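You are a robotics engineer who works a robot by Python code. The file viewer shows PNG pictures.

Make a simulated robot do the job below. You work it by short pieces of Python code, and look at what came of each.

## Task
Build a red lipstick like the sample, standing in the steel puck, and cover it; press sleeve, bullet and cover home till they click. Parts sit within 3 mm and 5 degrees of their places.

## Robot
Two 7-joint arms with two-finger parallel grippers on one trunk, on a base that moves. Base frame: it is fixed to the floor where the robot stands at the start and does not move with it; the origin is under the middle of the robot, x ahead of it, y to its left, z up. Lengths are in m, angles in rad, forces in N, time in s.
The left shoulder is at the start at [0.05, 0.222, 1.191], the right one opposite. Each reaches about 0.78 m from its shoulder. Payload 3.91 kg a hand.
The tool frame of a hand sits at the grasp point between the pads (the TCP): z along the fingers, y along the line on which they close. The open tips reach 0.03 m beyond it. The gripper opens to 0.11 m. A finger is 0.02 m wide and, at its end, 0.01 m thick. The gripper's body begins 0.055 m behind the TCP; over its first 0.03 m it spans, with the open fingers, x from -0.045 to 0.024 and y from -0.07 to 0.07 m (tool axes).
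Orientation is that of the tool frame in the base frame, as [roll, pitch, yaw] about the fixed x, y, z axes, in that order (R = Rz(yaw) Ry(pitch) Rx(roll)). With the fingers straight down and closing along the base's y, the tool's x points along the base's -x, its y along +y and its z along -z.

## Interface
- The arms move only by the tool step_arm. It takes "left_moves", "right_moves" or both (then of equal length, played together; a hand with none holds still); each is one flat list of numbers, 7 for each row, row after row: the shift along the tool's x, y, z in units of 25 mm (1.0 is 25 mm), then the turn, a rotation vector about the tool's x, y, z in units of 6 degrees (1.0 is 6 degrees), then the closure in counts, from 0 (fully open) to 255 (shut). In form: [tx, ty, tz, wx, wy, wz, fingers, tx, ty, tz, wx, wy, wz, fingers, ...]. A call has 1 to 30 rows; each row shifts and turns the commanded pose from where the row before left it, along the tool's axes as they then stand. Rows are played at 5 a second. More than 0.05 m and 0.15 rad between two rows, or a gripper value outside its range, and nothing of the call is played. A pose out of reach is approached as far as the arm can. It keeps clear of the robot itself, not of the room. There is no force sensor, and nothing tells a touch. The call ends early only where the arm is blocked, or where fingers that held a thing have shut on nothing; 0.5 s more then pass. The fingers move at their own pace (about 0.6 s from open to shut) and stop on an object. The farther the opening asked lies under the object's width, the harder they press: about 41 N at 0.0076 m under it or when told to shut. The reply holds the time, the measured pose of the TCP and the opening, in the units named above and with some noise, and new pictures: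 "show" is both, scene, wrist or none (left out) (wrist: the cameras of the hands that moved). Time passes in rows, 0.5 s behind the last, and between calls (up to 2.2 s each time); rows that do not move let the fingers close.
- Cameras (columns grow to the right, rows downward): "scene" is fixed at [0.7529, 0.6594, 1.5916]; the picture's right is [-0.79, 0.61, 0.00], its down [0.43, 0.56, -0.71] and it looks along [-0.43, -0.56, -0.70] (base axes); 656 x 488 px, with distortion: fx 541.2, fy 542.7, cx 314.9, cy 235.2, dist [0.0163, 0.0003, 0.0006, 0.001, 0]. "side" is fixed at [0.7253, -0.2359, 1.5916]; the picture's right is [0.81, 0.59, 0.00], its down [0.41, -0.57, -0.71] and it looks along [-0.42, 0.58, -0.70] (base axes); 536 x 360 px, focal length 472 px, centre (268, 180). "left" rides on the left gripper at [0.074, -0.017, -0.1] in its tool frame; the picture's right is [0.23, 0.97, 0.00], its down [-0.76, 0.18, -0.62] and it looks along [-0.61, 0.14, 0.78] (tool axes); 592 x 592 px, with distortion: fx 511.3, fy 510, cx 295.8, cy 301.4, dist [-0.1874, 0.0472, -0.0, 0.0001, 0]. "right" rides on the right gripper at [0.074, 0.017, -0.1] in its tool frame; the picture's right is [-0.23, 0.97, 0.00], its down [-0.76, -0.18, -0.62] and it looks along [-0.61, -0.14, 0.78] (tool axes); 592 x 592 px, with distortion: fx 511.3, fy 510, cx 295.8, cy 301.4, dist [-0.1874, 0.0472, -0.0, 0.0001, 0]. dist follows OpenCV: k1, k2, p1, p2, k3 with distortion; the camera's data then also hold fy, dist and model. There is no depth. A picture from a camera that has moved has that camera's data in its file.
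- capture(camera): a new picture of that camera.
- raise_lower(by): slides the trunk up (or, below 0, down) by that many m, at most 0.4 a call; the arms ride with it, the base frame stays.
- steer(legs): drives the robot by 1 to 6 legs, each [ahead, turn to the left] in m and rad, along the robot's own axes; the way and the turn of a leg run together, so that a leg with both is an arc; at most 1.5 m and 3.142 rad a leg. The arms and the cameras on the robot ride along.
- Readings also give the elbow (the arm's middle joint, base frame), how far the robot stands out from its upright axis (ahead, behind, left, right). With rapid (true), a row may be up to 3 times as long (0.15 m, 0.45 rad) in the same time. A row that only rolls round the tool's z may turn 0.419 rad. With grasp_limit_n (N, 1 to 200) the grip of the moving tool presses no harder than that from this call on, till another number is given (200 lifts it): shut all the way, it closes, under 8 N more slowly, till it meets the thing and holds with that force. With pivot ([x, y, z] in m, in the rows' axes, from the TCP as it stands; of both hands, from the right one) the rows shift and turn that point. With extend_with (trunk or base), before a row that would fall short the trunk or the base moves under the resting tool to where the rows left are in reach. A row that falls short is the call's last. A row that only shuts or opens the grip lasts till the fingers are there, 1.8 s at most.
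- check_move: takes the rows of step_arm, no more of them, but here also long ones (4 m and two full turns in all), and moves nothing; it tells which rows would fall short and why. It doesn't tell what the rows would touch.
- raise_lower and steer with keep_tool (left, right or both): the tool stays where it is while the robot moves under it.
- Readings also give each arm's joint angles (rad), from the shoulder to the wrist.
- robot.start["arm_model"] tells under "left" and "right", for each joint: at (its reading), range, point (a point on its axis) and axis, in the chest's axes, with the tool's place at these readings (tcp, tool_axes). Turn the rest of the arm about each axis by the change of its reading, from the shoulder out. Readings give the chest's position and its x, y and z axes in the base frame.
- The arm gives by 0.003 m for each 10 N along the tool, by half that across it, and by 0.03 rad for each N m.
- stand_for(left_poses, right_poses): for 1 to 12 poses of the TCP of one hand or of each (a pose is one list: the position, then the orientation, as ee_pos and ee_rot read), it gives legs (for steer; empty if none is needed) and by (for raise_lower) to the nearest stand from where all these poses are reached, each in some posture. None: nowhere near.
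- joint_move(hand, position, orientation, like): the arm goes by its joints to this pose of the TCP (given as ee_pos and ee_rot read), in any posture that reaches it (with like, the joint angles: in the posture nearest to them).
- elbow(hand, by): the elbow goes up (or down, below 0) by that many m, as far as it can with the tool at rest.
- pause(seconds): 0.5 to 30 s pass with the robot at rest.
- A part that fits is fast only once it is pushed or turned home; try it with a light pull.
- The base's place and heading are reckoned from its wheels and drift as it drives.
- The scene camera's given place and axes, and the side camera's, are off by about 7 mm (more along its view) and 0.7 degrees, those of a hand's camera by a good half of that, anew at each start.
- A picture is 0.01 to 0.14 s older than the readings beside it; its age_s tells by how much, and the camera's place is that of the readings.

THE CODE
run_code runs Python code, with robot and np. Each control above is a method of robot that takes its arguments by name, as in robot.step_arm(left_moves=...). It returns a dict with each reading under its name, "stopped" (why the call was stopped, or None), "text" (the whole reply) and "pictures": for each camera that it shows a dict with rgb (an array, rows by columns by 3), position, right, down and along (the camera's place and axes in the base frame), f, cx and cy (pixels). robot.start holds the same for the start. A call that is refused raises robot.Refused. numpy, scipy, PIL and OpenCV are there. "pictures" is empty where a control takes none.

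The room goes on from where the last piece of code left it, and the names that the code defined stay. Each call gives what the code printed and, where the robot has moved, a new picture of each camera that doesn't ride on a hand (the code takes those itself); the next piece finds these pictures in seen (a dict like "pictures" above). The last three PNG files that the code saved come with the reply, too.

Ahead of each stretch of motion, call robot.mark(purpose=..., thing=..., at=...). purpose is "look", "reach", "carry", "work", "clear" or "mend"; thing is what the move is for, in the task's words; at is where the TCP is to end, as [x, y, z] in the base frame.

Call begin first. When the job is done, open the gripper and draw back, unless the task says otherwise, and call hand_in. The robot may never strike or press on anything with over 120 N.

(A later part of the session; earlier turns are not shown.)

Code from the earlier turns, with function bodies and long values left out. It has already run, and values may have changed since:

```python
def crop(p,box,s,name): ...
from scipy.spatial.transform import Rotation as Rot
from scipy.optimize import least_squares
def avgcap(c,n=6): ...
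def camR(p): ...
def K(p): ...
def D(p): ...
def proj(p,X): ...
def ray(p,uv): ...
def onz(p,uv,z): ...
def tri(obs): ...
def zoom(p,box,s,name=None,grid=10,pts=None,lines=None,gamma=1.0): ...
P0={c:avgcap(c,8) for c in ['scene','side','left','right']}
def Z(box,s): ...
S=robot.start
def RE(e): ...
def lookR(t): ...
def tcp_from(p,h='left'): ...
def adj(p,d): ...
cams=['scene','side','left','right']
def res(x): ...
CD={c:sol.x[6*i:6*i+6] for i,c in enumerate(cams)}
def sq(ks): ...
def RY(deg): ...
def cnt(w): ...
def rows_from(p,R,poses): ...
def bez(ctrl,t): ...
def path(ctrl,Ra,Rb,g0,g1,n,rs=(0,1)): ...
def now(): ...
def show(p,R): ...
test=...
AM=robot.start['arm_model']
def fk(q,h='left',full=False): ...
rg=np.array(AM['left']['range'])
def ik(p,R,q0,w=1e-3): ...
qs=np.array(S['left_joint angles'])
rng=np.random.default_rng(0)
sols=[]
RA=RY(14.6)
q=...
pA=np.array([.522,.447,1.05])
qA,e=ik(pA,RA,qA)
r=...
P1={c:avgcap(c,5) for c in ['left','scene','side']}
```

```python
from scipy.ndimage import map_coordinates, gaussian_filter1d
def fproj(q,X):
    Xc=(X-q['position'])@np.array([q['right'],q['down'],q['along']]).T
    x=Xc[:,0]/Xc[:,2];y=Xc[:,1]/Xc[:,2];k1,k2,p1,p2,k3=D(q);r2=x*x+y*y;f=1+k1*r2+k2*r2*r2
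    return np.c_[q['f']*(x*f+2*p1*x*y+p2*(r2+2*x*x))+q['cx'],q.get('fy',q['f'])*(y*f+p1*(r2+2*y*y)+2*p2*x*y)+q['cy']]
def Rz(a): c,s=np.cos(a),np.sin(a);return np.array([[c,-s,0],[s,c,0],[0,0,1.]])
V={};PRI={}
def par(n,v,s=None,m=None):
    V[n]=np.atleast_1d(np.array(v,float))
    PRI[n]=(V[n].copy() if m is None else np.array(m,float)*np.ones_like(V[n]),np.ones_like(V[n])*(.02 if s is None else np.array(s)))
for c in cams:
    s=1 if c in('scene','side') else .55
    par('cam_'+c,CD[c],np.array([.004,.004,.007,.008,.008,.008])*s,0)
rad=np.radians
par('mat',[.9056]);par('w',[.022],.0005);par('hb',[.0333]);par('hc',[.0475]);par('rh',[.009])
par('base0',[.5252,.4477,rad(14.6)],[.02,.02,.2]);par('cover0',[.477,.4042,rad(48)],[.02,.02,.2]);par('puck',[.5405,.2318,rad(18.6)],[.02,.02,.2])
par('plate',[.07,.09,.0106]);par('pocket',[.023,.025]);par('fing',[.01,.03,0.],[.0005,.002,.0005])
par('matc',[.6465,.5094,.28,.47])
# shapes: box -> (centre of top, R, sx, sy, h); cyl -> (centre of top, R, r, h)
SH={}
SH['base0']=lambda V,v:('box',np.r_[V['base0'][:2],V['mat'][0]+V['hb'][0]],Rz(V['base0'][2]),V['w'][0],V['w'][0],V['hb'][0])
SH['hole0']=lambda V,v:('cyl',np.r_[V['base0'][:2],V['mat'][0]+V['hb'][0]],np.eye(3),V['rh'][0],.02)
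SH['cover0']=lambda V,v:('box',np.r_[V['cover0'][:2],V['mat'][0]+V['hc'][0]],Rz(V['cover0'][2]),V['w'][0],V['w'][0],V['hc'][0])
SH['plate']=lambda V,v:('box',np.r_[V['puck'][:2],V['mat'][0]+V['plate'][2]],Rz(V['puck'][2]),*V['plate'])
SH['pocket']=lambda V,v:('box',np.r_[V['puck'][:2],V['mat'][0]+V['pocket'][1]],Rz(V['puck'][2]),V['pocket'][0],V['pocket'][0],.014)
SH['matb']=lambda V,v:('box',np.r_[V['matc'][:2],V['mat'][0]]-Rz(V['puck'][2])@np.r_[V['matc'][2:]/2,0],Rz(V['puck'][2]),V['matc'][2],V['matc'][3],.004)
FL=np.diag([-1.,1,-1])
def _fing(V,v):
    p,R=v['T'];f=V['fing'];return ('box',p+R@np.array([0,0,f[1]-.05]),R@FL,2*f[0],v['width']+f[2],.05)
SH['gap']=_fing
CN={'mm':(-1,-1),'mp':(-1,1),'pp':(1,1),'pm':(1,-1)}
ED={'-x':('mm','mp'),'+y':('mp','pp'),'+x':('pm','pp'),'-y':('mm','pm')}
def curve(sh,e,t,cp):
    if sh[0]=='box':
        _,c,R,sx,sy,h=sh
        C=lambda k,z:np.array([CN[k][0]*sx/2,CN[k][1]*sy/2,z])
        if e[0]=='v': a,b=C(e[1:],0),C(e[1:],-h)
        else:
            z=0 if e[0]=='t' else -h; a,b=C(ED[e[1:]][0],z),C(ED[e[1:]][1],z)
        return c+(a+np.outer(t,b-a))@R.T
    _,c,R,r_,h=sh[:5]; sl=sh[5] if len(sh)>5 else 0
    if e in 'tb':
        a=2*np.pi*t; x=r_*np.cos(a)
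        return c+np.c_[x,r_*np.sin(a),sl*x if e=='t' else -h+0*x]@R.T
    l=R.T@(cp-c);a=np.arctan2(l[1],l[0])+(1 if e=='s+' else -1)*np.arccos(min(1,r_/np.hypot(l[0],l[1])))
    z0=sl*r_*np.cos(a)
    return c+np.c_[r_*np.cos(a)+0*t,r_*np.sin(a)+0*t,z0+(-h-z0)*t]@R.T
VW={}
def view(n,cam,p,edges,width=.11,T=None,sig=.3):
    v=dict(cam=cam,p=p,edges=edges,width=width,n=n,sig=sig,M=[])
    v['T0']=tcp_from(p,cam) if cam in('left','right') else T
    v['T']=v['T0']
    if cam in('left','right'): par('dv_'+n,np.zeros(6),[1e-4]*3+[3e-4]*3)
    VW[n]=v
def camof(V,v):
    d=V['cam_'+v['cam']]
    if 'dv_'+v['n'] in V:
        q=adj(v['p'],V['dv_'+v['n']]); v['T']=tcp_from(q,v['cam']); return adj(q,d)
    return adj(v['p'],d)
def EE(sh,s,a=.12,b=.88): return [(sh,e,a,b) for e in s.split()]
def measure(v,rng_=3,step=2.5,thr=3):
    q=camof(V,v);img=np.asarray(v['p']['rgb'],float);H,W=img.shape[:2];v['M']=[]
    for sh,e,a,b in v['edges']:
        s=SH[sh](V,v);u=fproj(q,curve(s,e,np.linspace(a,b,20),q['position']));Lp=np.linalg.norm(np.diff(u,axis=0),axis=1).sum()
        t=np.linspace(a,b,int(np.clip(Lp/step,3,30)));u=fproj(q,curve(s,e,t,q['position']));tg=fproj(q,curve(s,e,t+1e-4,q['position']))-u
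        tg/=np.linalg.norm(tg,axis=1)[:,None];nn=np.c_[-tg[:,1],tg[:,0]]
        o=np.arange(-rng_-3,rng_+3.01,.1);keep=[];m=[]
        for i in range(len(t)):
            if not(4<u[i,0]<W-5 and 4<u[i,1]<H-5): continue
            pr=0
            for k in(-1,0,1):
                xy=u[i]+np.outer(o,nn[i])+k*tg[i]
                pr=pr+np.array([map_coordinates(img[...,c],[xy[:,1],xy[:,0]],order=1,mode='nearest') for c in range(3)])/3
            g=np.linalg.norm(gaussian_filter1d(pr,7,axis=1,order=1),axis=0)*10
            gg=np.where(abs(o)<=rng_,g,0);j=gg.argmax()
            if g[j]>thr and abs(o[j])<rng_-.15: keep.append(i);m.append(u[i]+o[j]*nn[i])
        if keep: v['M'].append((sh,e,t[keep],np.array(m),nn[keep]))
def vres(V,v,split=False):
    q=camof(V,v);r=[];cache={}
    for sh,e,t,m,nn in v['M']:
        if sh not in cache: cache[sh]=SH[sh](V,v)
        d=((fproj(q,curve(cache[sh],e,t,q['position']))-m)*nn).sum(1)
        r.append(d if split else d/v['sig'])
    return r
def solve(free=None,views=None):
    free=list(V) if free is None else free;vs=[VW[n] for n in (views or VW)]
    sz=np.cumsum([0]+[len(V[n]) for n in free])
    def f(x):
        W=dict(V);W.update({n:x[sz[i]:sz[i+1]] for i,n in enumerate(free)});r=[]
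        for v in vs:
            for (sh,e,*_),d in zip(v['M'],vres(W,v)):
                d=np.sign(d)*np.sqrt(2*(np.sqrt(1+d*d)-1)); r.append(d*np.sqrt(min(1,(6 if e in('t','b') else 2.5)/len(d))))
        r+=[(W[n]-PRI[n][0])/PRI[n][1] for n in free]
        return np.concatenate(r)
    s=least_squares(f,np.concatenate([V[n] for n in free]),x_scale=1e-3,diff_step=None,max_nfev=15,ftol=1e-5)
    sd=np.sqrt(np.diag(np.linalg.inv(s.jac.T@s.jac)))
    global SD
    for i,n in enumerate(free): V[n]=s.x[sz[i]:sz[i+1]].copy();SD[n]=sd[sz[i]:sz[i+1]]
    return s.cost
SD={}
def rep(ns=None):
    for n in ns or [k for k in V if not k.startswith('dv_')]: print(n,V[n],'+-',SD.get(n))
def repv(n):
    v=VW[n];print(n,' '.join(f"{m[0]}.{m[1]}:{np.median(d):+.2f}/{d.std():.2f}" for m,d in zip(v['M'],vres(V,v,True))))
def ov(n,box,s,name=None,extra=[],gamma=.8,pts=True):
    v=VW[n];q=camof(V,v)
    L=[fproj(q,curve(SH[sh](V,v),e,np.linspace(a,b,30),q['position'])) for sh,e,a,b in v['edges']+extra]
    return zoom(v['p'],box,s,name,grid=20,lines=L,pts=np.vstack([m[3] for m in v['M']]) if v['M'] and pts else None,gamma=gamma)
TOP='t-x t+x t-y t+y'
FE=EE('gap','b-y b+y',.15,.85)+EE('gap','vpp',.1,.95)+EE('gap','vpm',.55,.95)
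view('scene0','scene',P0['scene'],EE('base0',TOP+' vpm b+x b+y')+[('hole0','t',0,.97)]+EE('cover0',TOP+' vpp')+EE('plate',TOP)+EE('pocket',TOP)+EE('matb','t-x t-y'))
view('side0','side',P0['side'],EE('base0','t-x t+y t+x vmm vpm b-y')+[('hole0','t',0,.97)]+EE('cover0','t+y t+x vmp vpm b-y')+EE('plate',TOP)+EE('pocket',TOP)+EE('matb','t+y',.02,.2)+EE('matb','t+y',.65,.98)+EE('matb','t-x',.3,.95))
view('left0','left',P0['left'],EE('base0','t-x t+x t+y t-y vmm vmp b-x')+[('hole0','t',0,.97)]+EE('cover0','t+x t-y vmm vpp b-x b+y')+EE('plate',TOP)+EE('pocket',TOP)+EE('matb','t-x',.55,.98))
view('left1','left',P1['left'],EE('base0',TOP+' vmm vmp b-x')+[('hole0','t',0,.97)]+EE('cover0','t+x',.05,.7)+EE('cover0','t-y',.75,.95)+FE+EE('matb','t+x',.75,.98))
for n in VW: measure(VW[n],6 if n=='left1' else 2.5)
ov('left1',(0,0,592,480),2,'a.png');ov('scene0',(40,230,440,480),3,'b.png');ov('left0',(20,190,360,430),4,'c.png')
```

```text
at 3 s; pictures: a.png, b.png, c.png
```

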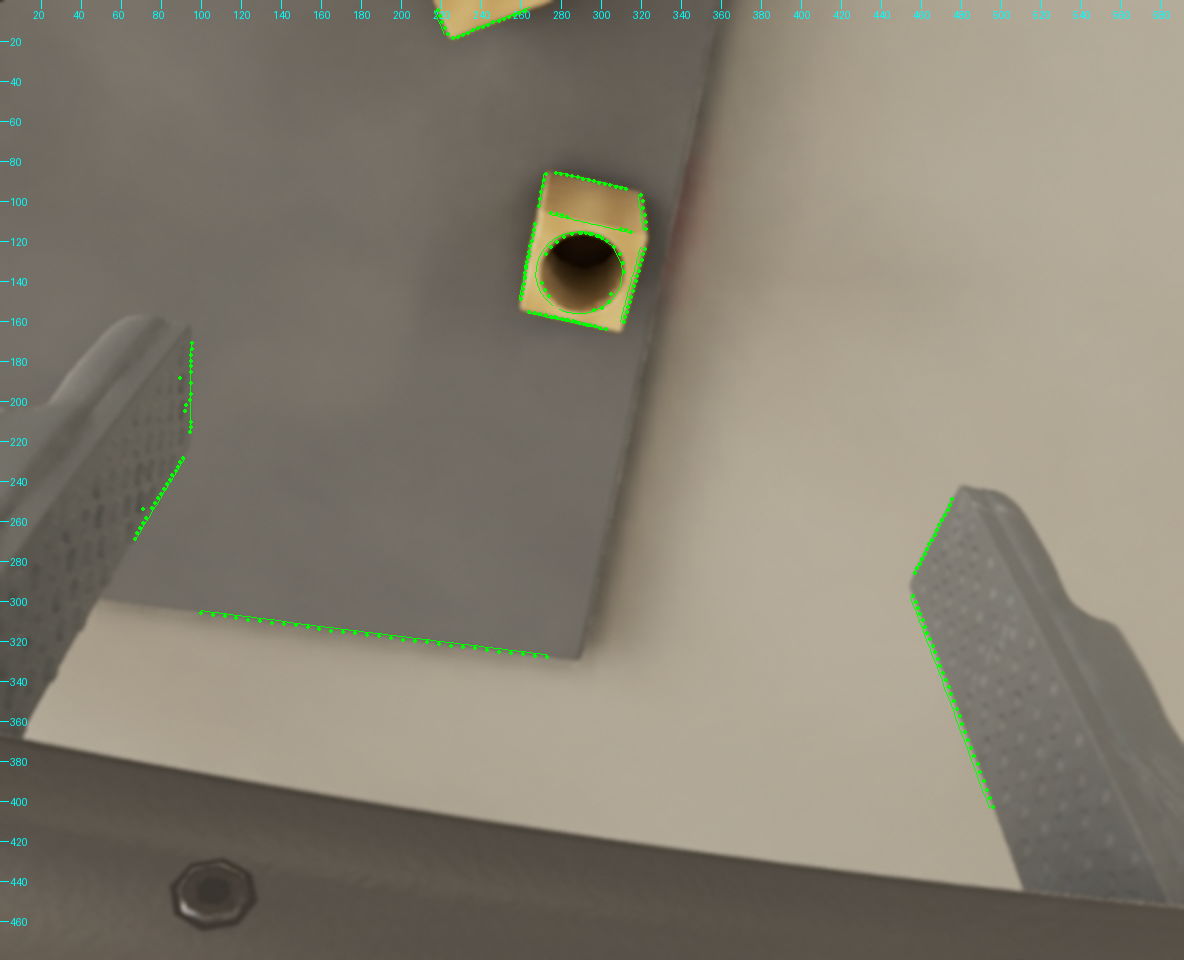

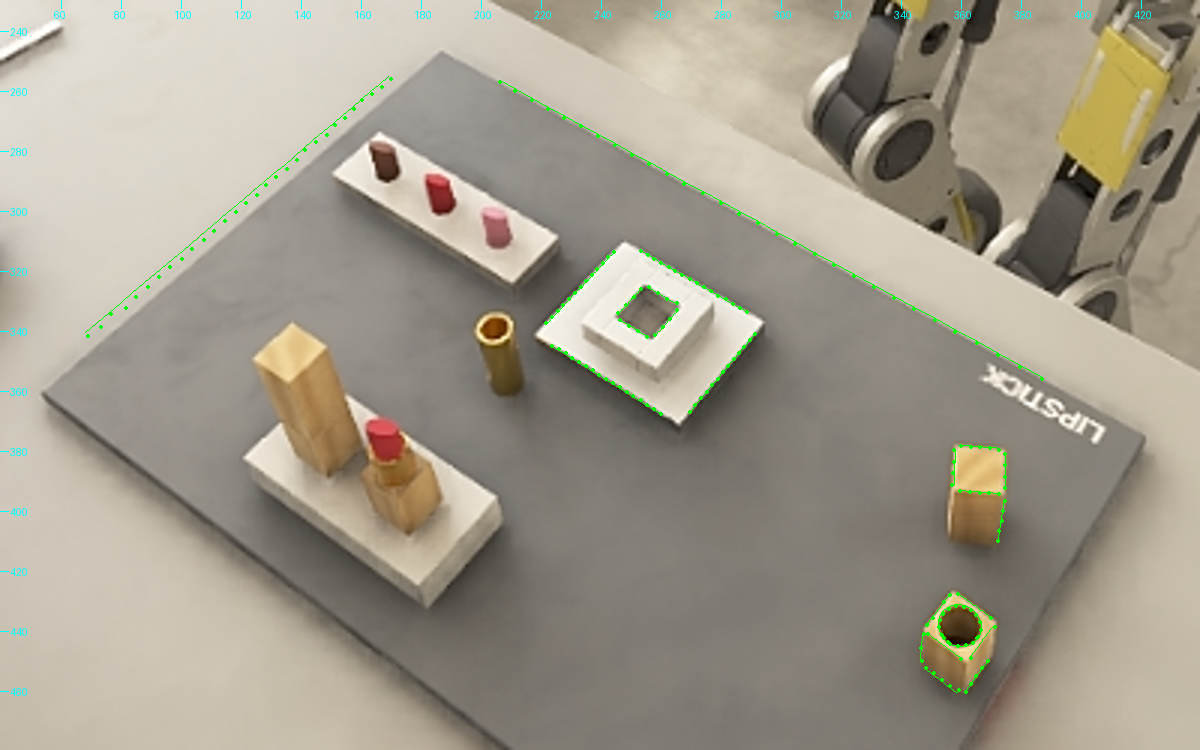

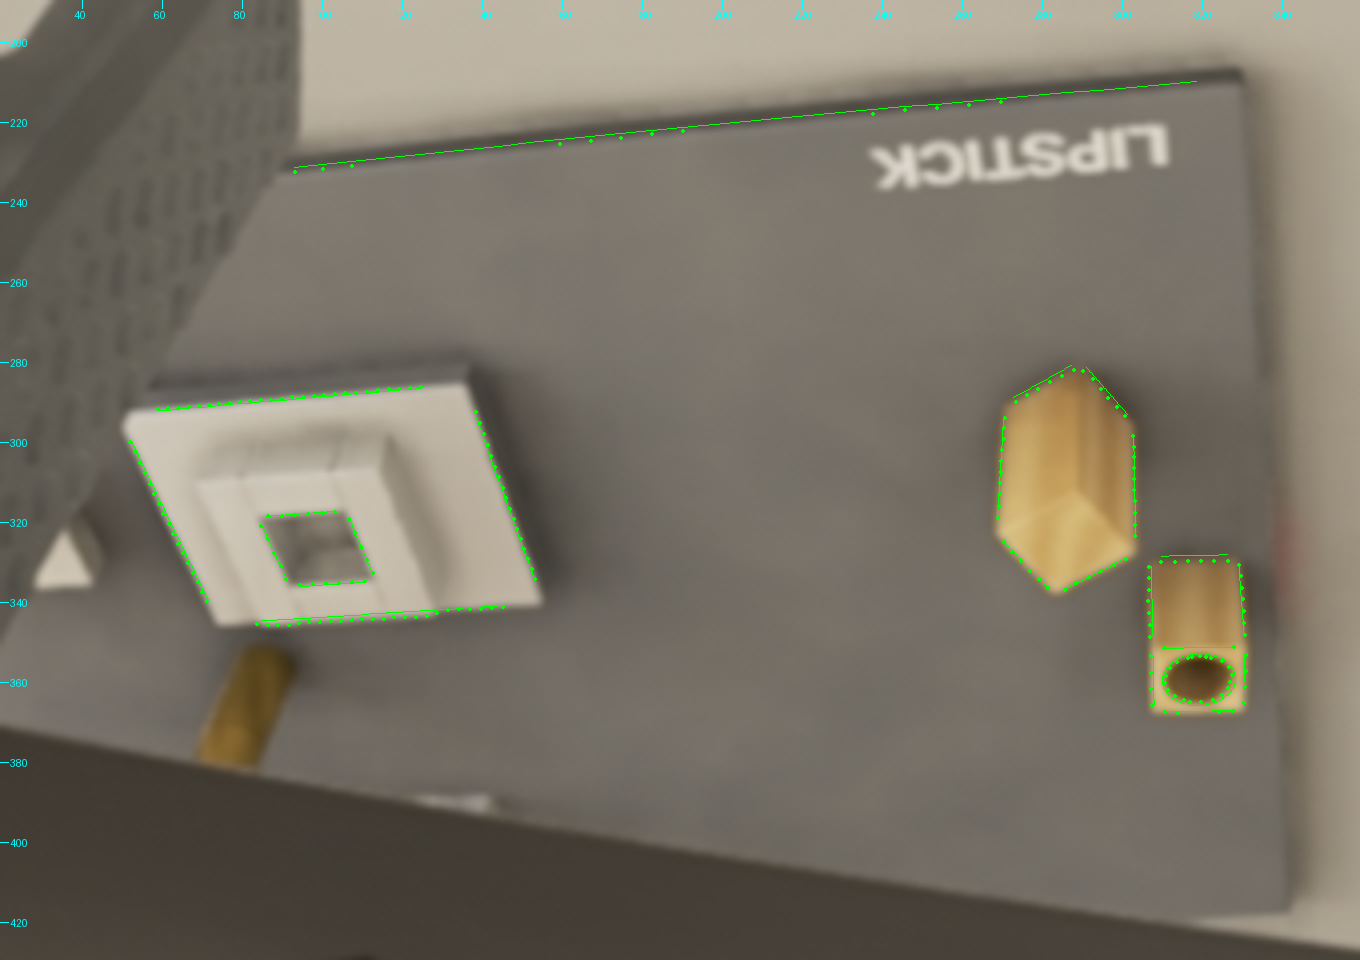

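```python
def measure(v,rng_=3,step=2.5,thr=2.5,gam=2.2):
    q=camof(V,v);img=np.asarray(v['p']['rgb'],float);H,W=img.shape[:2];v['M']=[]
    lin=(img/255)**gam
    for sh,e,a,b in v['edges']:
        s=SH[sh](V,v);u=fproj(q,curve(s,e,np.linspace(a,b,20),q['position']));Lp=np.linalg.norm(np.diff(u,axis=0),axis=1).sum()
        t=np.linspace(a,b,int(np.clip(Lp/step,3,30)));u=fproj(q,curve(s,e,t,q['position']));tg=fproj(q,curve(s,e,t+1e-4,q['position']))-u
        tg/=np.linalg.norm(tg,axis=1)[:,None];nn=np.c_[-tg[:,1],tg[:,0]]
        o=np.arange(-rng_-3,rng_+3.01,.1);keep=[];m=[]
        for i in range(len(t)):
            if not(4<u[i,0]<W-5 and 4<u[i,1]<H-5): continue
            pr=0
            for k in(-1,0,1):
                xy=u[i]+np.outer(o,nn[i])+k*tg[i]
                pr=pr+np.array([map_coordinates(lin[...,c],[xy[:,1],xy[:,0]],order=1,mode='nearest') for c in range(3)])/3
            g=np.linalg.norm(gaussian_filter1d(pr,7,axis=1,order=1),axis=0)
            g2=np.linalg.norm(gaussian_filter1d(255*pr**(1/gam),7,axis=1,order=1),axis=0)*10
            pk=[j for j in range(1,len(o)-1) if abs(o[j])<=rng_ and g[j]>=g[j-1] and g[j]>g[j+1]]
            if not pk: continue
            j=max(pk,key=lambda j:g2[j]*np.exp(-.5*(o[j]/rng_)**2))
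            if g2[j]>thr: keep.append(i);m.append(u[i]+o[j]*nn[i])
        if keep: v['M'].append((sh,e,t[keep],np.array(m),nn[keep]))
V['matc'][3]=.46
par('sleeve0',[.6102,.2094]);par('sl',[.0085,.047,.0063]) # r,h,inner r
par('samp',[.6892,.2294,.023]);par('sc',[.6971,.2052,.078]);par('so',[.6812,.2531,.052,.068])
par('rack',[.5854,.0991,.036,.13,.0114]);par('bul0',[.5854,.0991,rad(18.6),.029],[.02,.02,.3,.02]);par('bul',[.006,.6],[.002,.5])
SH['sleeve0']=lambda V,v:('cyl',np.r_[V['sleeve0'],V['mat'][0]+V['sl'][1]],Rz(V['puck'][2]),V['sl'][0],V['sl'][1])
SH['slin0']=lambda V,v:('cyl',np.r_[V['sleeve0'],V['mat'][0]+V['sl'][1]],Rz(V['puck'][2]),V['sl'][2],V['sl'][1])
SH['samp']=lambda V,v:('box',np.r_[V['samp'][:2],V['mat'][0]+V['samp'][2]],Rz(V['puck'][2]),.05,.11,V['samp'][2])
SH['sc']=lambda V,v:('box',np.r_[V['sc'][:2],V['mat'][0]+V['samp'][2]+V['sc'][2]],Rz(V['puck'][2]),V['w'][0],V['w'][0],V['sc'][2])
SH['sob']=lambda V,v:('box',np.r_[V['so'][:2],V['mat'][0]+V['samp'][2]+V['hb'][0]],Rz(V['puck'][2]),V['w'][0],V['w'][0],V['hb'][0])
SH['sos']=lambda V,v:('cyl',np.r_[V['so'][:2],V['mat'][0]+V['samp'][2]+V['so'][2]],Rz(V['puck'][2]),V['sl'][0],V['so'][2]-V['hb'][0])
par('soyaw',[rad(18.6)],.5)
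SH['sou']=lambda V,v:('cyl',np.r_[V['so'][:2],V['mat'][0]+V['samp'][2]+V['so'][3]],Rz(V['soyaw'][0]),V['bul'][0],V['so'][3]-V['so'][2],V['bul'][1])
SH['rack']=lambda V,v:('box',np.r_[V['rack'][:2],V['mat'][0]+V['rack'][4]],Rz(V['puck'][2]),*V['rack'][2:])
SH['bul0']=lambda V,v:('cyl',np.r_[V['bul0'][:2],V['mat'][0]+V['bul0'][3]],Rz(V['bul0'][2]),V['bul'][0],V['bul0'][3]-V['rack'][4],V['bul'][1])
VW['left0']['edges']=[e for e in VW['left0']['edges'] if e[:2]!=('plate','t+x') and e[0]!='matb']+[('plate','t+x',.72,.95)]
VW['scene0']['edges']+=EE('samp','t+x t+y')+EE('samp','t-y',.5,.9)+EE('samp','t-x',.65,.95)+EE('sc',TOP+' vpm vmp b+x b+y')+EE('sob','vpm vmp b+x b+y')+EE('rack','t+x t+y')+EE('rack','t-x',.5,.95)+EE('rack','t-y',.4,.9)
VW['side0']['edges']+=EE('samp','b-y')+EE('samp','t+x',.05,.4)+EE('samp','t+y',.05,.3)+EE('sc','t+x vpm b-y')+EE('rack','t+y')+EE('rack','t-x t+x',.3,.95)
view('right0','right',P0['right'],EE('rack','t-y')+EE('rack','t-x',.05,.9)+EE('rack','t+x',.55,.72)+EE('rack','t+x',.25,.4))
for it in range(2):
    for n in VW: measure(VW[n],2.5)
    print(solve())
rep()
for n in VW: repv(n)
CY=lambda s:[(s,'t',0,1),(s,'s+',0,1),(s,'s-',0,1),(s,'b',0,1)]
ex=CY('sleeve0')+CY('sos')+CY('sou')+CY('bul0')
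ov('scene0',(110,260,310,440),6,'a.png',ex,pts=False);ov('side0',(290,220,460,360),7,'b.png',ex,pts=False);ov('right0',(380,220,520,320),8,'c.png',ex,pts=False)
```

```text
100.36318652537481
107.42771853355802
cam_scene [-0.0019 -0.0022 -0.0007 -0.0041  0.0036  0.0017] +- [0.002  0.0023 0.0014 0.0027 0.0025 0.0019]
cam_side [ 0.0002 -0.003   0.0016 -0.0044 -0.0051 -0.0016] +- [0.002  0.0025 0.0018 0.0027 0.0021 0.0023]
cam_left [ 0.0012 -0.0008  0.0049  0.0006 -0.0026  0.0009] +- [0.0002 0.001  0.0013 0.0012 0.0009 0.0009]
cam_right [-0.0001 -0.0002  0.0006 -0.0008  0.0003  0.0002] +- [0.0017 0.0017 0.0033 0.0032 0.0032 0.0032]
mat [0.91] +- [0.0017]
w [0.0219] +- [0.0001]
hb [0.0307] +- [0.0002]
hc [0.0446] +- [0.0003]
rh [0.0087] +- [0.0001]
base0 [0.5251 0.4481 0.264 ] +- [0.0006 0.0003 0.0056]
cover0 [0.4771 0.4047 0.83  ] +- [0.0006 0.0003 0.0091]
puck [0.54   0.2328 0.3249] +- [0.0007 0.0004 0.0023]
plate [0.0696 0.0899 0.0086] +- [0.0003 0.0003 0.0003]
pocket [0.023  0.0228] +- [0.0002 0.0003]
fing [0.01   0.0292 0.0001] +- [0.0005 0.0015 0.0005]
matc [0.6455 0.5086 0.277  0.4549] +- [0.0008 0.0007 0.0007 0.0011]
sleeve0 [0.6102 0.2094] +- [0.02 0.02]
sl [0.0085 0.047  0.0063] +- [0.02 0.02 0.02]
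samp [0.6882 0.2302 0.0209] +- [0.0009 0.0005 0.0005]
sc [0.6962 0.2067 0.0781] +- [0.0009 0.0006 0.0006]
so [0.6803 0.2538 0.052  0.068 ] +- [0.0008 0.0006 0.02   0.02  ]
rack [0.5846 0.1005 0.036  0.1295 0.0094] +- [0.0009 0.0006 0.0003 0.0006 0.0005]
bul0 [0.5854 0.0991 0.3246 0.029 ] +- [0.02 0.02 0.3  0.02]
bul [0.006 0.6  ] +- [0.002 0.5  ]
soyaw [0.3246] +- [0.5]
scene0 base0.t-x:-0.19/0.65 base0.t+x:+0.01/0.67 base0.t-y:+0.01/0.07 base0.t+y:+0.02/0.84 base0.vpm:+0.21/0.33 base0.b+x:+0.08/0.35 base0.b+y:+0.13/0.15 hole0.t:+0.01/0.09 cover0.t-x:-0.10/0.14 cover0.t+x:+0.18/0.05 cover0.t-y:-0.45/0.09 cover0.t+y:-0.09/0.05 cover0.vpp:+0.09/0.21 plate.t-x:-0.09/0.04 plate.t+x:+0.32/0.09 plate.t-y:-0.01/0.11 plate.t+y:-0.11/0.07 pocket.t-x:+0.22/0.16 pocket.t+x:-0.17/0.04 pocket.t-y:-0.06/0.08 pocket.t+y:-0.02/0.04 matb.t-x:-0.18/0.12 matb.t-y:+0.00/0.14 samp.t+x:+0.11/0.09 samp.t+y:-0.07/0.16 samp.t-y:+0.22/0.19 samp.t-x:-0.19/0.06 sc.t-x:-0.08/0.05 sc.t+x:+0.12/0.12 sc.t-y:+0.09/0.10 sc.t+y:-0.10/0.08 sc.vpm:+0.17/0.56 sc.vmp:-0.13/0.15 sc.b+x:-0.14/0.32 sc.b+y:-0.46/0.58 sob.vpm:+0.24/0.76 sob.vmp:+0.03/0.09 sob.b+x:-0.28/0.14 sob.b+y:-0.13/0.81 rack.t+x:+0.11/0.06 rack.t+y:-0.00/0.05 rack.t-x:-0.09/0.06 rack.t-y:-0.00/0.05
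side0 base0.t-x:-1.46/1.01 base0.t+y:-1.73/0.54 base0.t+x:+0.23/0.76 base0.vmm:+0.07/0.05 base0.vpm:-0.02/0.08 base0.b-y:+0.04/0.05 hole0.t:+0.21/0.23 cover0.t+y:+0.15/0.00 cover0.t+x:-0.09/0.05 cover0.vmp:+0.16/0.07 cover0.vpm:+0.06/0.07 cover0.b-y:+0.13/0.13 plate.t-x:+0.02/0.08 plate.t+x:-0.08/0.09 plate.t-y:-0.31/0.06 plate.t+y:+0.21/0.07 pocket.t-x:-0.08/0.05 pocket.t+x:+0.13/0.17 pocket.t-y:+0.22/0.04 pocket.t+y:-0.29/0.00 matb.t+y:+0.00/0.09 matb.t+y:+0.01/0.09 matb.t-x:+0.11/0.07 samp.b-y:+0.00/0.04 samp.t+x:+0.07/0.12 samp.t+y:-0.06/0.05 sc.t+x:+0.07/0.09 sc.vpm:-0.07/0.61 sc.b-y:+0.35/0.21 rack.t+y:-0.03/0.06 rack.t-x:+0.01/0.07 rack.t+x:-0.11/0.08
left0 base0.t-x:-0.06/0.99 base0.t+x:-0.22/0.23 base0.t+y:+0.26/0.19 base0.t-y:-0.34/0.05 base0.vmm:+0.45/0.13 base0.vmp:-0.21/0.05 base0.b-x:-0.08/0.04 hole0.t:+0.30/0.17 cover0.t+x:+0.13/0.06 cover0.t-y:-0.03/0.11 cover0.vmm:-0.40/0.09 cover0.vpp:+0.31/0.09 cover0.b-x:+0.08/0.05 cover0.b+y:+0.07/0.15 plate.t-x:+0.02/0.06 plate.t-y:+0.12/0.07 plate.t+y:-0.00/0.08 pocket.t-x:-0.11/0.04 pocket.t+x:+0.05/0.10 pocket.t-y:-0.09/0.05 pocket.t+y:+0.19/0.05 plate.t+x:-0.09/0.08
left1 base0.t-x:-0.19/0.21 base0.t+x:+0.21/0.17 base0.t-y:-0.69/0.23 base0.t+y:+0.32/0.21 base0.vmm:+0.50/0.28 base0.vmp:-0.15/0.13 base0.b-x:+0.02/0.12 hole0.t:-0.17/0.23 cover0.t+x:+0.00/0.10 cover0.t-y:+0.04/0.04 gap.b-y:-0.02/0.20 gap.b+y:-0.01/0.06 gap.vpp:-0.00/0.06 gap.vpm:-0.11/0.19 matb.t+x:-0.00/0.12
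right0 rack.t-y:+0.01/0.06 rack.t-x:+0.02/0.09 rack.t+x:+0.00/0.06 rack.t+x:+0.01/0.04
at 3 s; pictures: a.png, b.png, c.png
```

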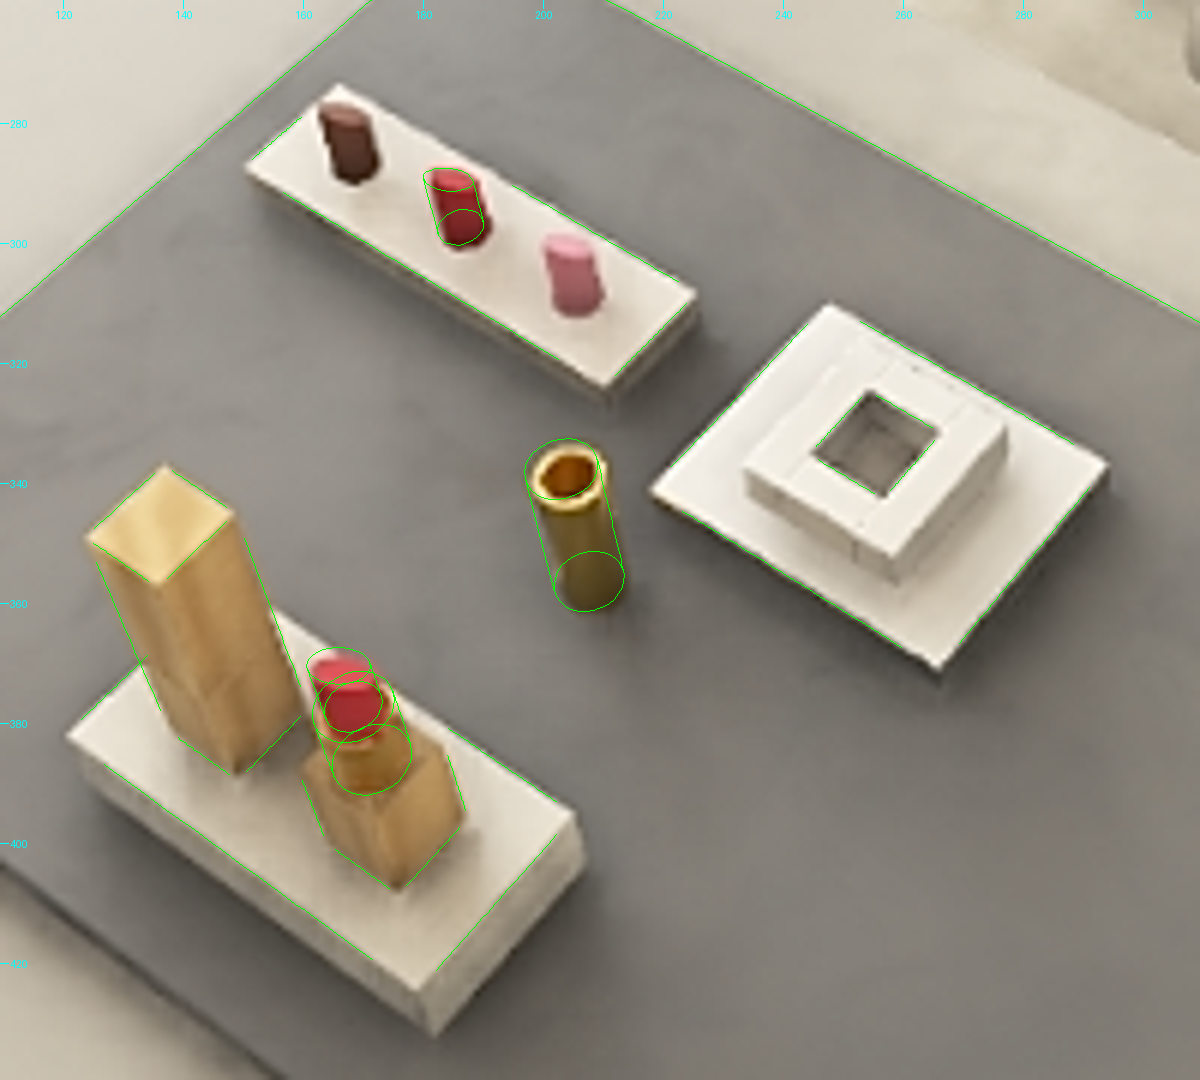

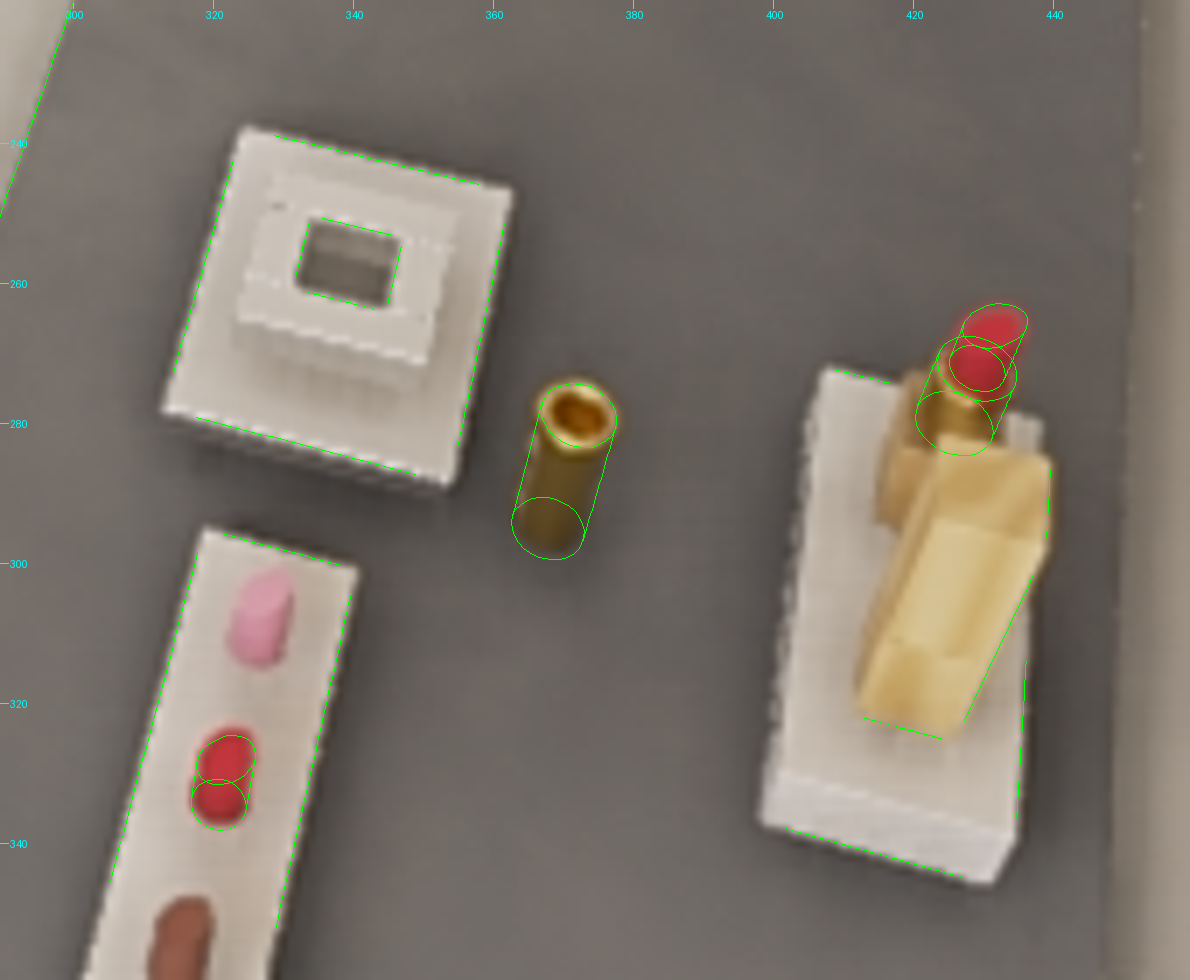

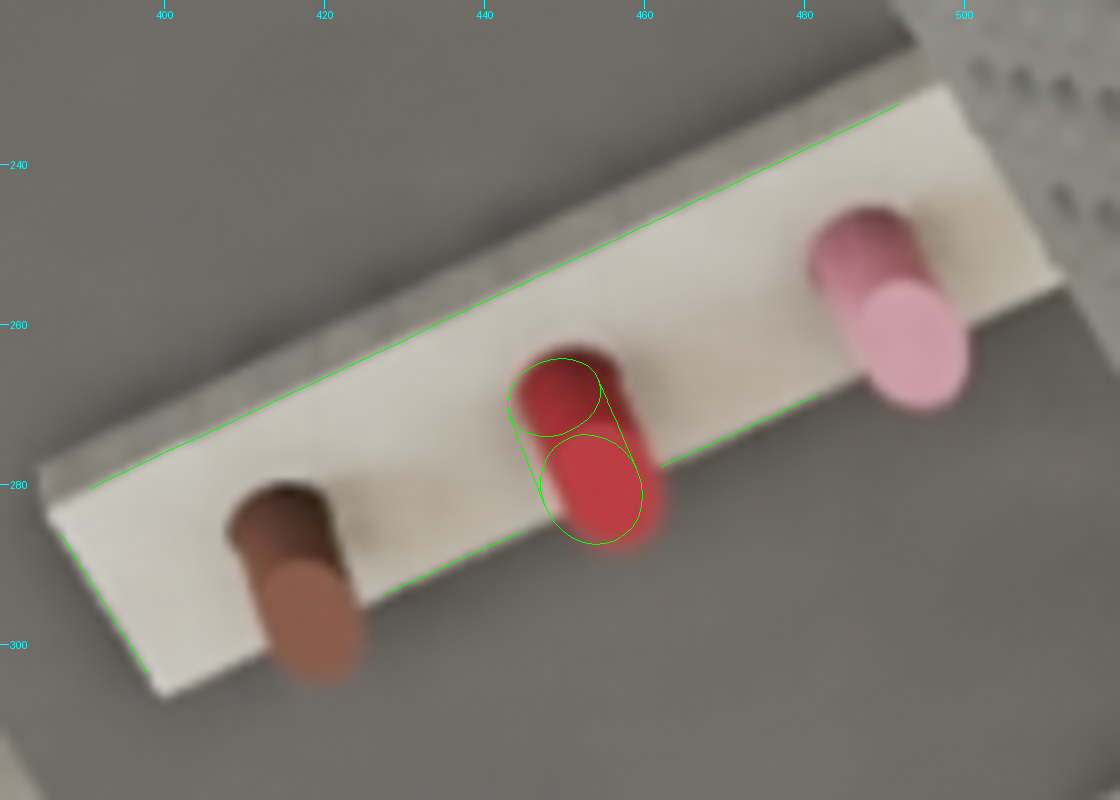

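```python
LOG=[]
def play(poses,start=None,**kw):
    p,R=start if start is not None else now()
    r=robot.step_arm(left_moves=rows_from(p,R,poses),**kw)
    m=now();LOG.append((poses[-1],m,{k:v for k,v in r.items() if k!='pictures'}))
    print('aim ',show(*poses[-1][:2]));print('got ',show(*m),'width',r['left_width'],'stopped',r['stopped'],'t',r['time'])
    print('read',show(np.array(r['left_ee_pos']),RE(r['left_ee_rot'])),r['left_joint angles'],r['chest position'])
    return r
p,R=now()
gB=np.array([*V['base0'][:2],.957]);RB=RY(np.degrees(V['base0'][2]))
robot.mark(purpose='reach',thing='lipstick base',at=gB.tolist())
r=play(path([p,gB+[0,0,.05],gB],R,RB,0,cnt(.04),7,(0,.7)))
print(r['text'])
P2={c:avgcap(c,4) for c in ['left','scene','side']}
view('left2','left',P2['left'],EE('base0',TOP+' vmm vmp b-x')+[('hole0','t',0,.97)]+FE,width=r['left_width'])
measure(VW['left2'],5)
ov('left2',(150,80,450,380),4,'a.png')
```

```text
aim  p=[0.5251 0.4481 0.957 ] yaw=15.13 tilt_y=0.00 tilt_x=-0.00
got  p=[0.5254 0.4474 0.9568] yaw=14.82 tilt_y=0.03 tilt_x=-0.04 width 0.04 stopped None t 5.1
read p=[0.5252 0.4475 0.9583] yaw=14.82 tilt_y=0.06 tilt_x=-0.23 [1.564, 0.949, -1.731, 1.04, 1.653, -1.426, 0.344] [0.0003, 0.0001, 1.1925]
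time: 5.1
left_ee_pos: [0.5252, 0.4475, 0.9583]
left_ee_rot: [-3.138, -0.002, -2.883]
left_width: 0.04
left_joint angles: [1.564, 0.949, -1.731, 1.04, 1.653, -1.426, 0.344]
left_elbow: [0.2389, 0.4528, 1.1864]
right_ee_pos: [0.3414, -0.0034, 1.2365]
right_ee_rot: [3.141, 0.0, 3.141]
right_width: 0.1101
right_joint angles: [2.182, 0.26, -1.492, 1.618, 2.182, -1.756, 1.442]
right_elbow: [0.2906, -0.2809, 1.3612]
left joints allow a turn about the tool's z of: [3.316, -2.618]
trunk travel left (down, up): [-0.433, 0.049]
robot x, y, heading: [0.0003, 0.003, -0.005]
stands out: [0.573, 0.293, 0.515, 0.335]
chest position: [0.0003, 0.0001, 1.1925]
chest axes: [[1.0, 0.0, 0.0], [0.0, 1.0, 0.0], [0.0, 0.0, 1.0]]
at 5 s; pictures: scene, side, a.png
```

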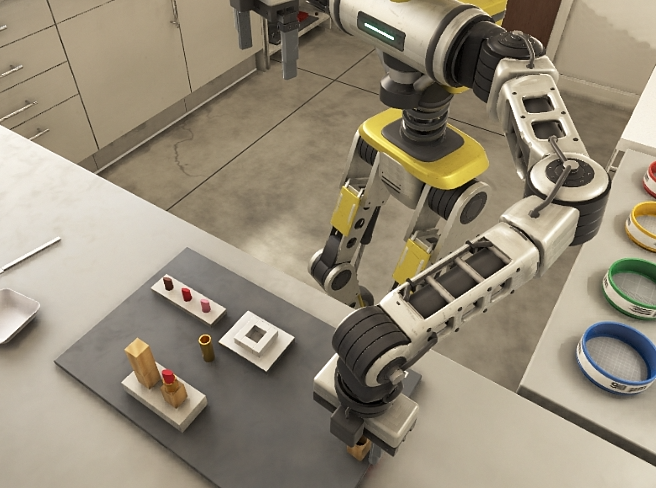

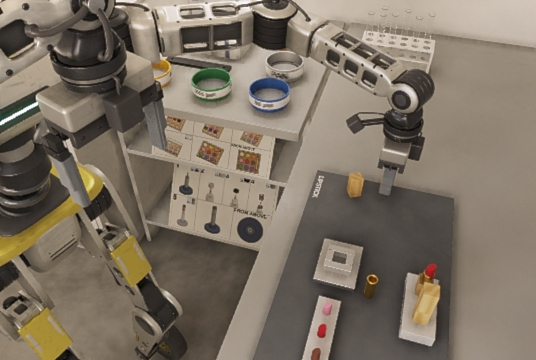

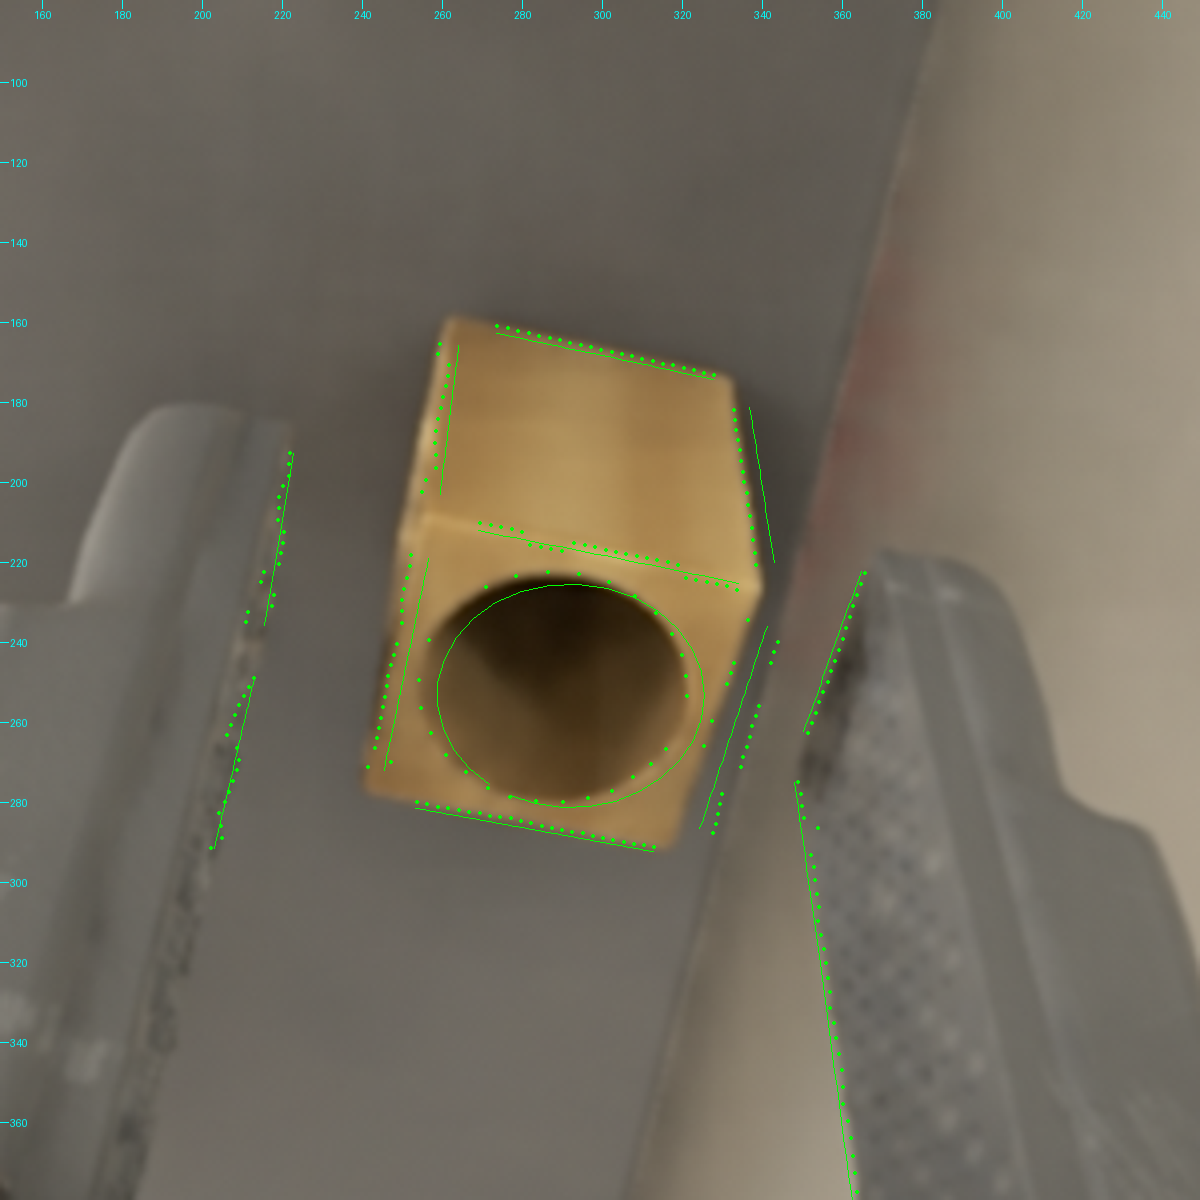

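```python
for i in range(3): print(show(*now()))
print(show(*fk(np.array(r['left_joint angles']))))
print(show(*fk(np.array([1.744, 0.96, -1.696, 1.056, 1.651, -1.632, 0.353]))))
print(show(*fk(qs)))
print(show(*tcp_from(robot.capture(camera='right')['pictures']['right'],'right')),show(*tcp_from(P0['right'],'right')))
for n in V:
    if n.startswith('dv_'): PRI[n]=(np.zeros(6),np.array([5e-4]*3+[2e-3]*3))
def view(n,cam,p,edges,width=.11,T=None,sig=.3):
    v=dict(cam=cam,p=p,edges=edges,width=width,n=n,sig=sig,M=[])
    v['T0']=tcp_from(p,cam) if cam in('left','right') else T
    v['T']=v['T0']
    if cam in('left','right'): par('dv_'+n,np.zeros(6),[5e-4]*3+[2e-3]*3)
    VW[n]=v
VW['side0']['edges']=[e for e in VW['side0']['edges'] if not(e[0]=='base0' and e[1][0]=='t')];measure(VW['side0'],2)
solve();measure(VW['left2'],2.5);print(solve());rep(list(V));repv('left2');repv('left1')
def TT(n): camof(V,VW[n]);return VW[n]['T']
p,R=TT('left2');print(show(p,R),R.T@(SH['base0'](V,None)[1]-p))
```

```text
p=[0.5254 0.4474 0.9568] yaw=14.82 tilt_y=0.03 tilt_x=-0.04
p=[0.5254 0.4474 0.9568] yaw=14.82 tilt_y=0.03 tilt_x=-0.04
p=[0.5254 0.4474 0.9568] yaw=14.82 tilt_y=0.03 tilt_x=-0.04
p=[0.5253 0.4478 0.9566] yaw=14.82 tilt_y=-0.00 tilt_x=-0.07
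p=[0.523  0.4474 1.0506] yaw=14.92 tilt_y=-0.13 tilt_x=-0.15
p=[0.2579 0.3581 1.1963] yaw=0.06 tilt_y=-0.18 tilt_x=-0.06
p=[ 0.3413 -0.0022  1.2368] yaw=-0.10 tilt_y=-0.00 tilt_x=0.09 p=[ 0.3413 -0.0022  1.2368] yaw=-0.10 tilt_y=-0.01 tilt_x=0.09
128.42964376470314
cam_scene [-0.0017 -0.0026 -0.0007 -0.0046  0.0042  0.0017] +- [0.002  0.0023 0.0017 0.0027 0.0026 0.002 ]
cam_side [ 0.0004 -0.0029  0.0006 -0.0042 -0.0039 -0.0025] +- [0.0021 0.0025 0.002  0.0027 0.0023 0.0024]
cam_left [ 0.0008 -0.0007  0.0041 -0.0005 -0.0047  0.0004] +- [0.0003 0.001  0.0012 0.002  0.0015 0.001 ]
cam_right [-0.0006 -0.0002  0.0006 -0.0006  0.0012  0.0002] +- [0.0017 0.0017 0.0033 0.0034 0.0033 0.0034]
mat [0.9096] +- [0.0016]
w [0.0219] +- [0.0001]
hb [0.0311] +- [0.0002]
hc [0.0449] +- [0.0003]
rh [0.0088] +- [0.]
base0 [0.5247 0.4474 0.2613] +- [0.0007 0.0004 0.0043]
cover0 [0.4768 0.404  0.8287] +- [0.0006 0.0004 0.0094]
puck [0.5397 0.2318 0.3247] +- [0.0008 0.0005 0.0026]
plate [0.0697 0.09   0.0089] +- [0.0003 0.0003 0.0004]
pocket [0.0231 0.0231] +- [0.0002 0.0004]
fing [0.0101 0.0296 0.001 ] +- [0.0005 0.0015 0.0001]
matc [0.6453 0.508  0.2773 0.4557] +- [0.001  0.0008 0.0009 0.0012]
dv_left0 [-0.0002  0.     -0.0003 -0.0002  0.0022  0.0007] +- [0.0005 0.0005 0.0005 0.0015 0.0013 0.0015]
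dv_left1 [-0.0004 -0.0002  0.0003 -0.0005  0.0009  0.0001] +- [0.0004 0.0004 0.0004 0.0016 0.0016 0.0016]
sleeve0 [0.6102 0.2094] +- [0.02 0.02]
sl [0.0085 0.047  0.0063] +- [0.02 0.02 0.02]
samp [0.6881 0.2293 0.0211] +- [0.001  0.0007 0.0005]
sc [0.6961 0.2058 0.0783] +- [0.001  0.0007 0.0006]
so [0.6801 0.2529 0.052  0.068 ] +- [0.0009 0.0007 0.02   0.02  ]
rack [0.5844 0.0994 0.036  0.1297 0.0097] +- [0.001  0.0007 0.0003 0.0006 0.0005]
bul0 [0.5854 0.0991 0.3246 0.029 ] +- [0.02 0.02 0.3  0.02]
bul [0.006 0.6  ] +- [0.002 0.5  ]
soyaw [0.3246] +- [0.5]
dv_right0 [-0.     -0.      0.     -0.0001  0.0003  0.    ] +- [0.0005 0.0005 0.0005 0.0019 0.0019 0.0019]
dv_left2 [ 0.0005  0.0002  0.0001  0.0003 -0.0024 -0.0007] +- [0.0004 0.0004 0.0004 0.0017 0.0018 0.0018]
left2 base0.t-x:+0.18/1.09 base0.t+x:-0.14/0.21 base0.t-y:+1.05/0.62 base0.t+y:-0.45/0.38 base0.vmm:+0.48/1.28 base0.vmp:+0.14/0.12 base0.b-x:+0.09/0.15 hole0.t:-0.20/0.35 gap.b-y:-0.02/1.26 gap.b+y:+0.09/0.16 gap.vpp:-0.22/0.30 gap.vpm:-0.38/1.21
left1 base0.t-x:-0.11/0.18 base0.t+x:+0.16/0.14 base0.t-y:-0.83/0.26 base0.t+y:+0.36/0.18 base0.vmm:+0.62/0.30 base0.vmp:-0.21/0.14 base0.b-x:-0.07/0.10 hole0.t:+0.02/0.22 cover0.t+x:+0.01/0.09 cover0.t-y:+0.01/0.05 gap.b-y:-0.06/0.20 gap.b+y:-0.07/0.06 gap.vpp:+0.11/0.07 gap.vpm:+0.02/0.20 matb.t+x:-0.01/0.12
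p=[0.5253 0.4482 0.9569] yaw=14.87 tilt_y=0.07 tilt_x=0.08 [ 0.0007 -0.0006  0.0162]
at 5 s; pictures: none, as the robot has not moved
```

```python
p,R=now()
r=play([(p,R,255)],grasp_limit_n=25)
P3={c:avgcap(c,3) for c in ['left']}
assert .018<r['left_width']<.024
p,R=now()
yawP=np.degrees(V['puck'][2]);RP=RY(yawP)
tgt=np.r_[V['puck'][:2],p[2]+V['pocket'][1]+.006]-RP@np.array([.0007,0,0])
robot.mark(purpose='carry',thing='lipstick base',at=(tgt-[0,0,.02]).tolist())
r=play(path([p,p+[0,0,.07],tgt+[0,0,.05],tgt],R,RP,255,255,12,(.1,.9)))
P4={c:avgcap(c,4) for c in ['left','scene','side']}
zoom(P4['left'],(100,30,480,380),3,'a.png',grid=20)
zoom(P3['left'],(150,80,450,380),3,'b.png',grid=20)
```

```text
aim  p=[0.5254 0.4474 0.9568] yaw=14.82 tilt_y=0.03 tilt_x=-0.04
got  p=[0.5256 0.4473 0.9568] yaw=14.81 tilt_y=0.01 tilt_x=-0.05 width 0.0215 stopped None t 6.3
read p=[0.5253 0.4474 0.9583] yaw=14.82 tilt_y=-0.05 tilt_x=-0.20 [1.564, 0.949, -1.731, 1.04, 1.653, -1.426, 0.344] [0.0003, 0.0001, 1.1925]
aim  p=[0.5404 0.232  0.9858] yaw=18.61 tilt_y=0.00 tilt_x=-0.00
got  p=[0.5397 0.2321 0.9853] yaw=18.46 tilt_y=0.11 tilt_x=0.15 width 0.0214 stopped None t 9.2
read p=[0.5396 0.233  0.9861] yaw=18.65 tilt_y=0.16 tilt_x=0.10 [1.632, 0.654, -1.724, 1.3, 1.649, -1.475, 0.962] [0.0003, 0.0002, 1.1917]
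at 9 s; pictures: scene, side, a.png, b.png
```

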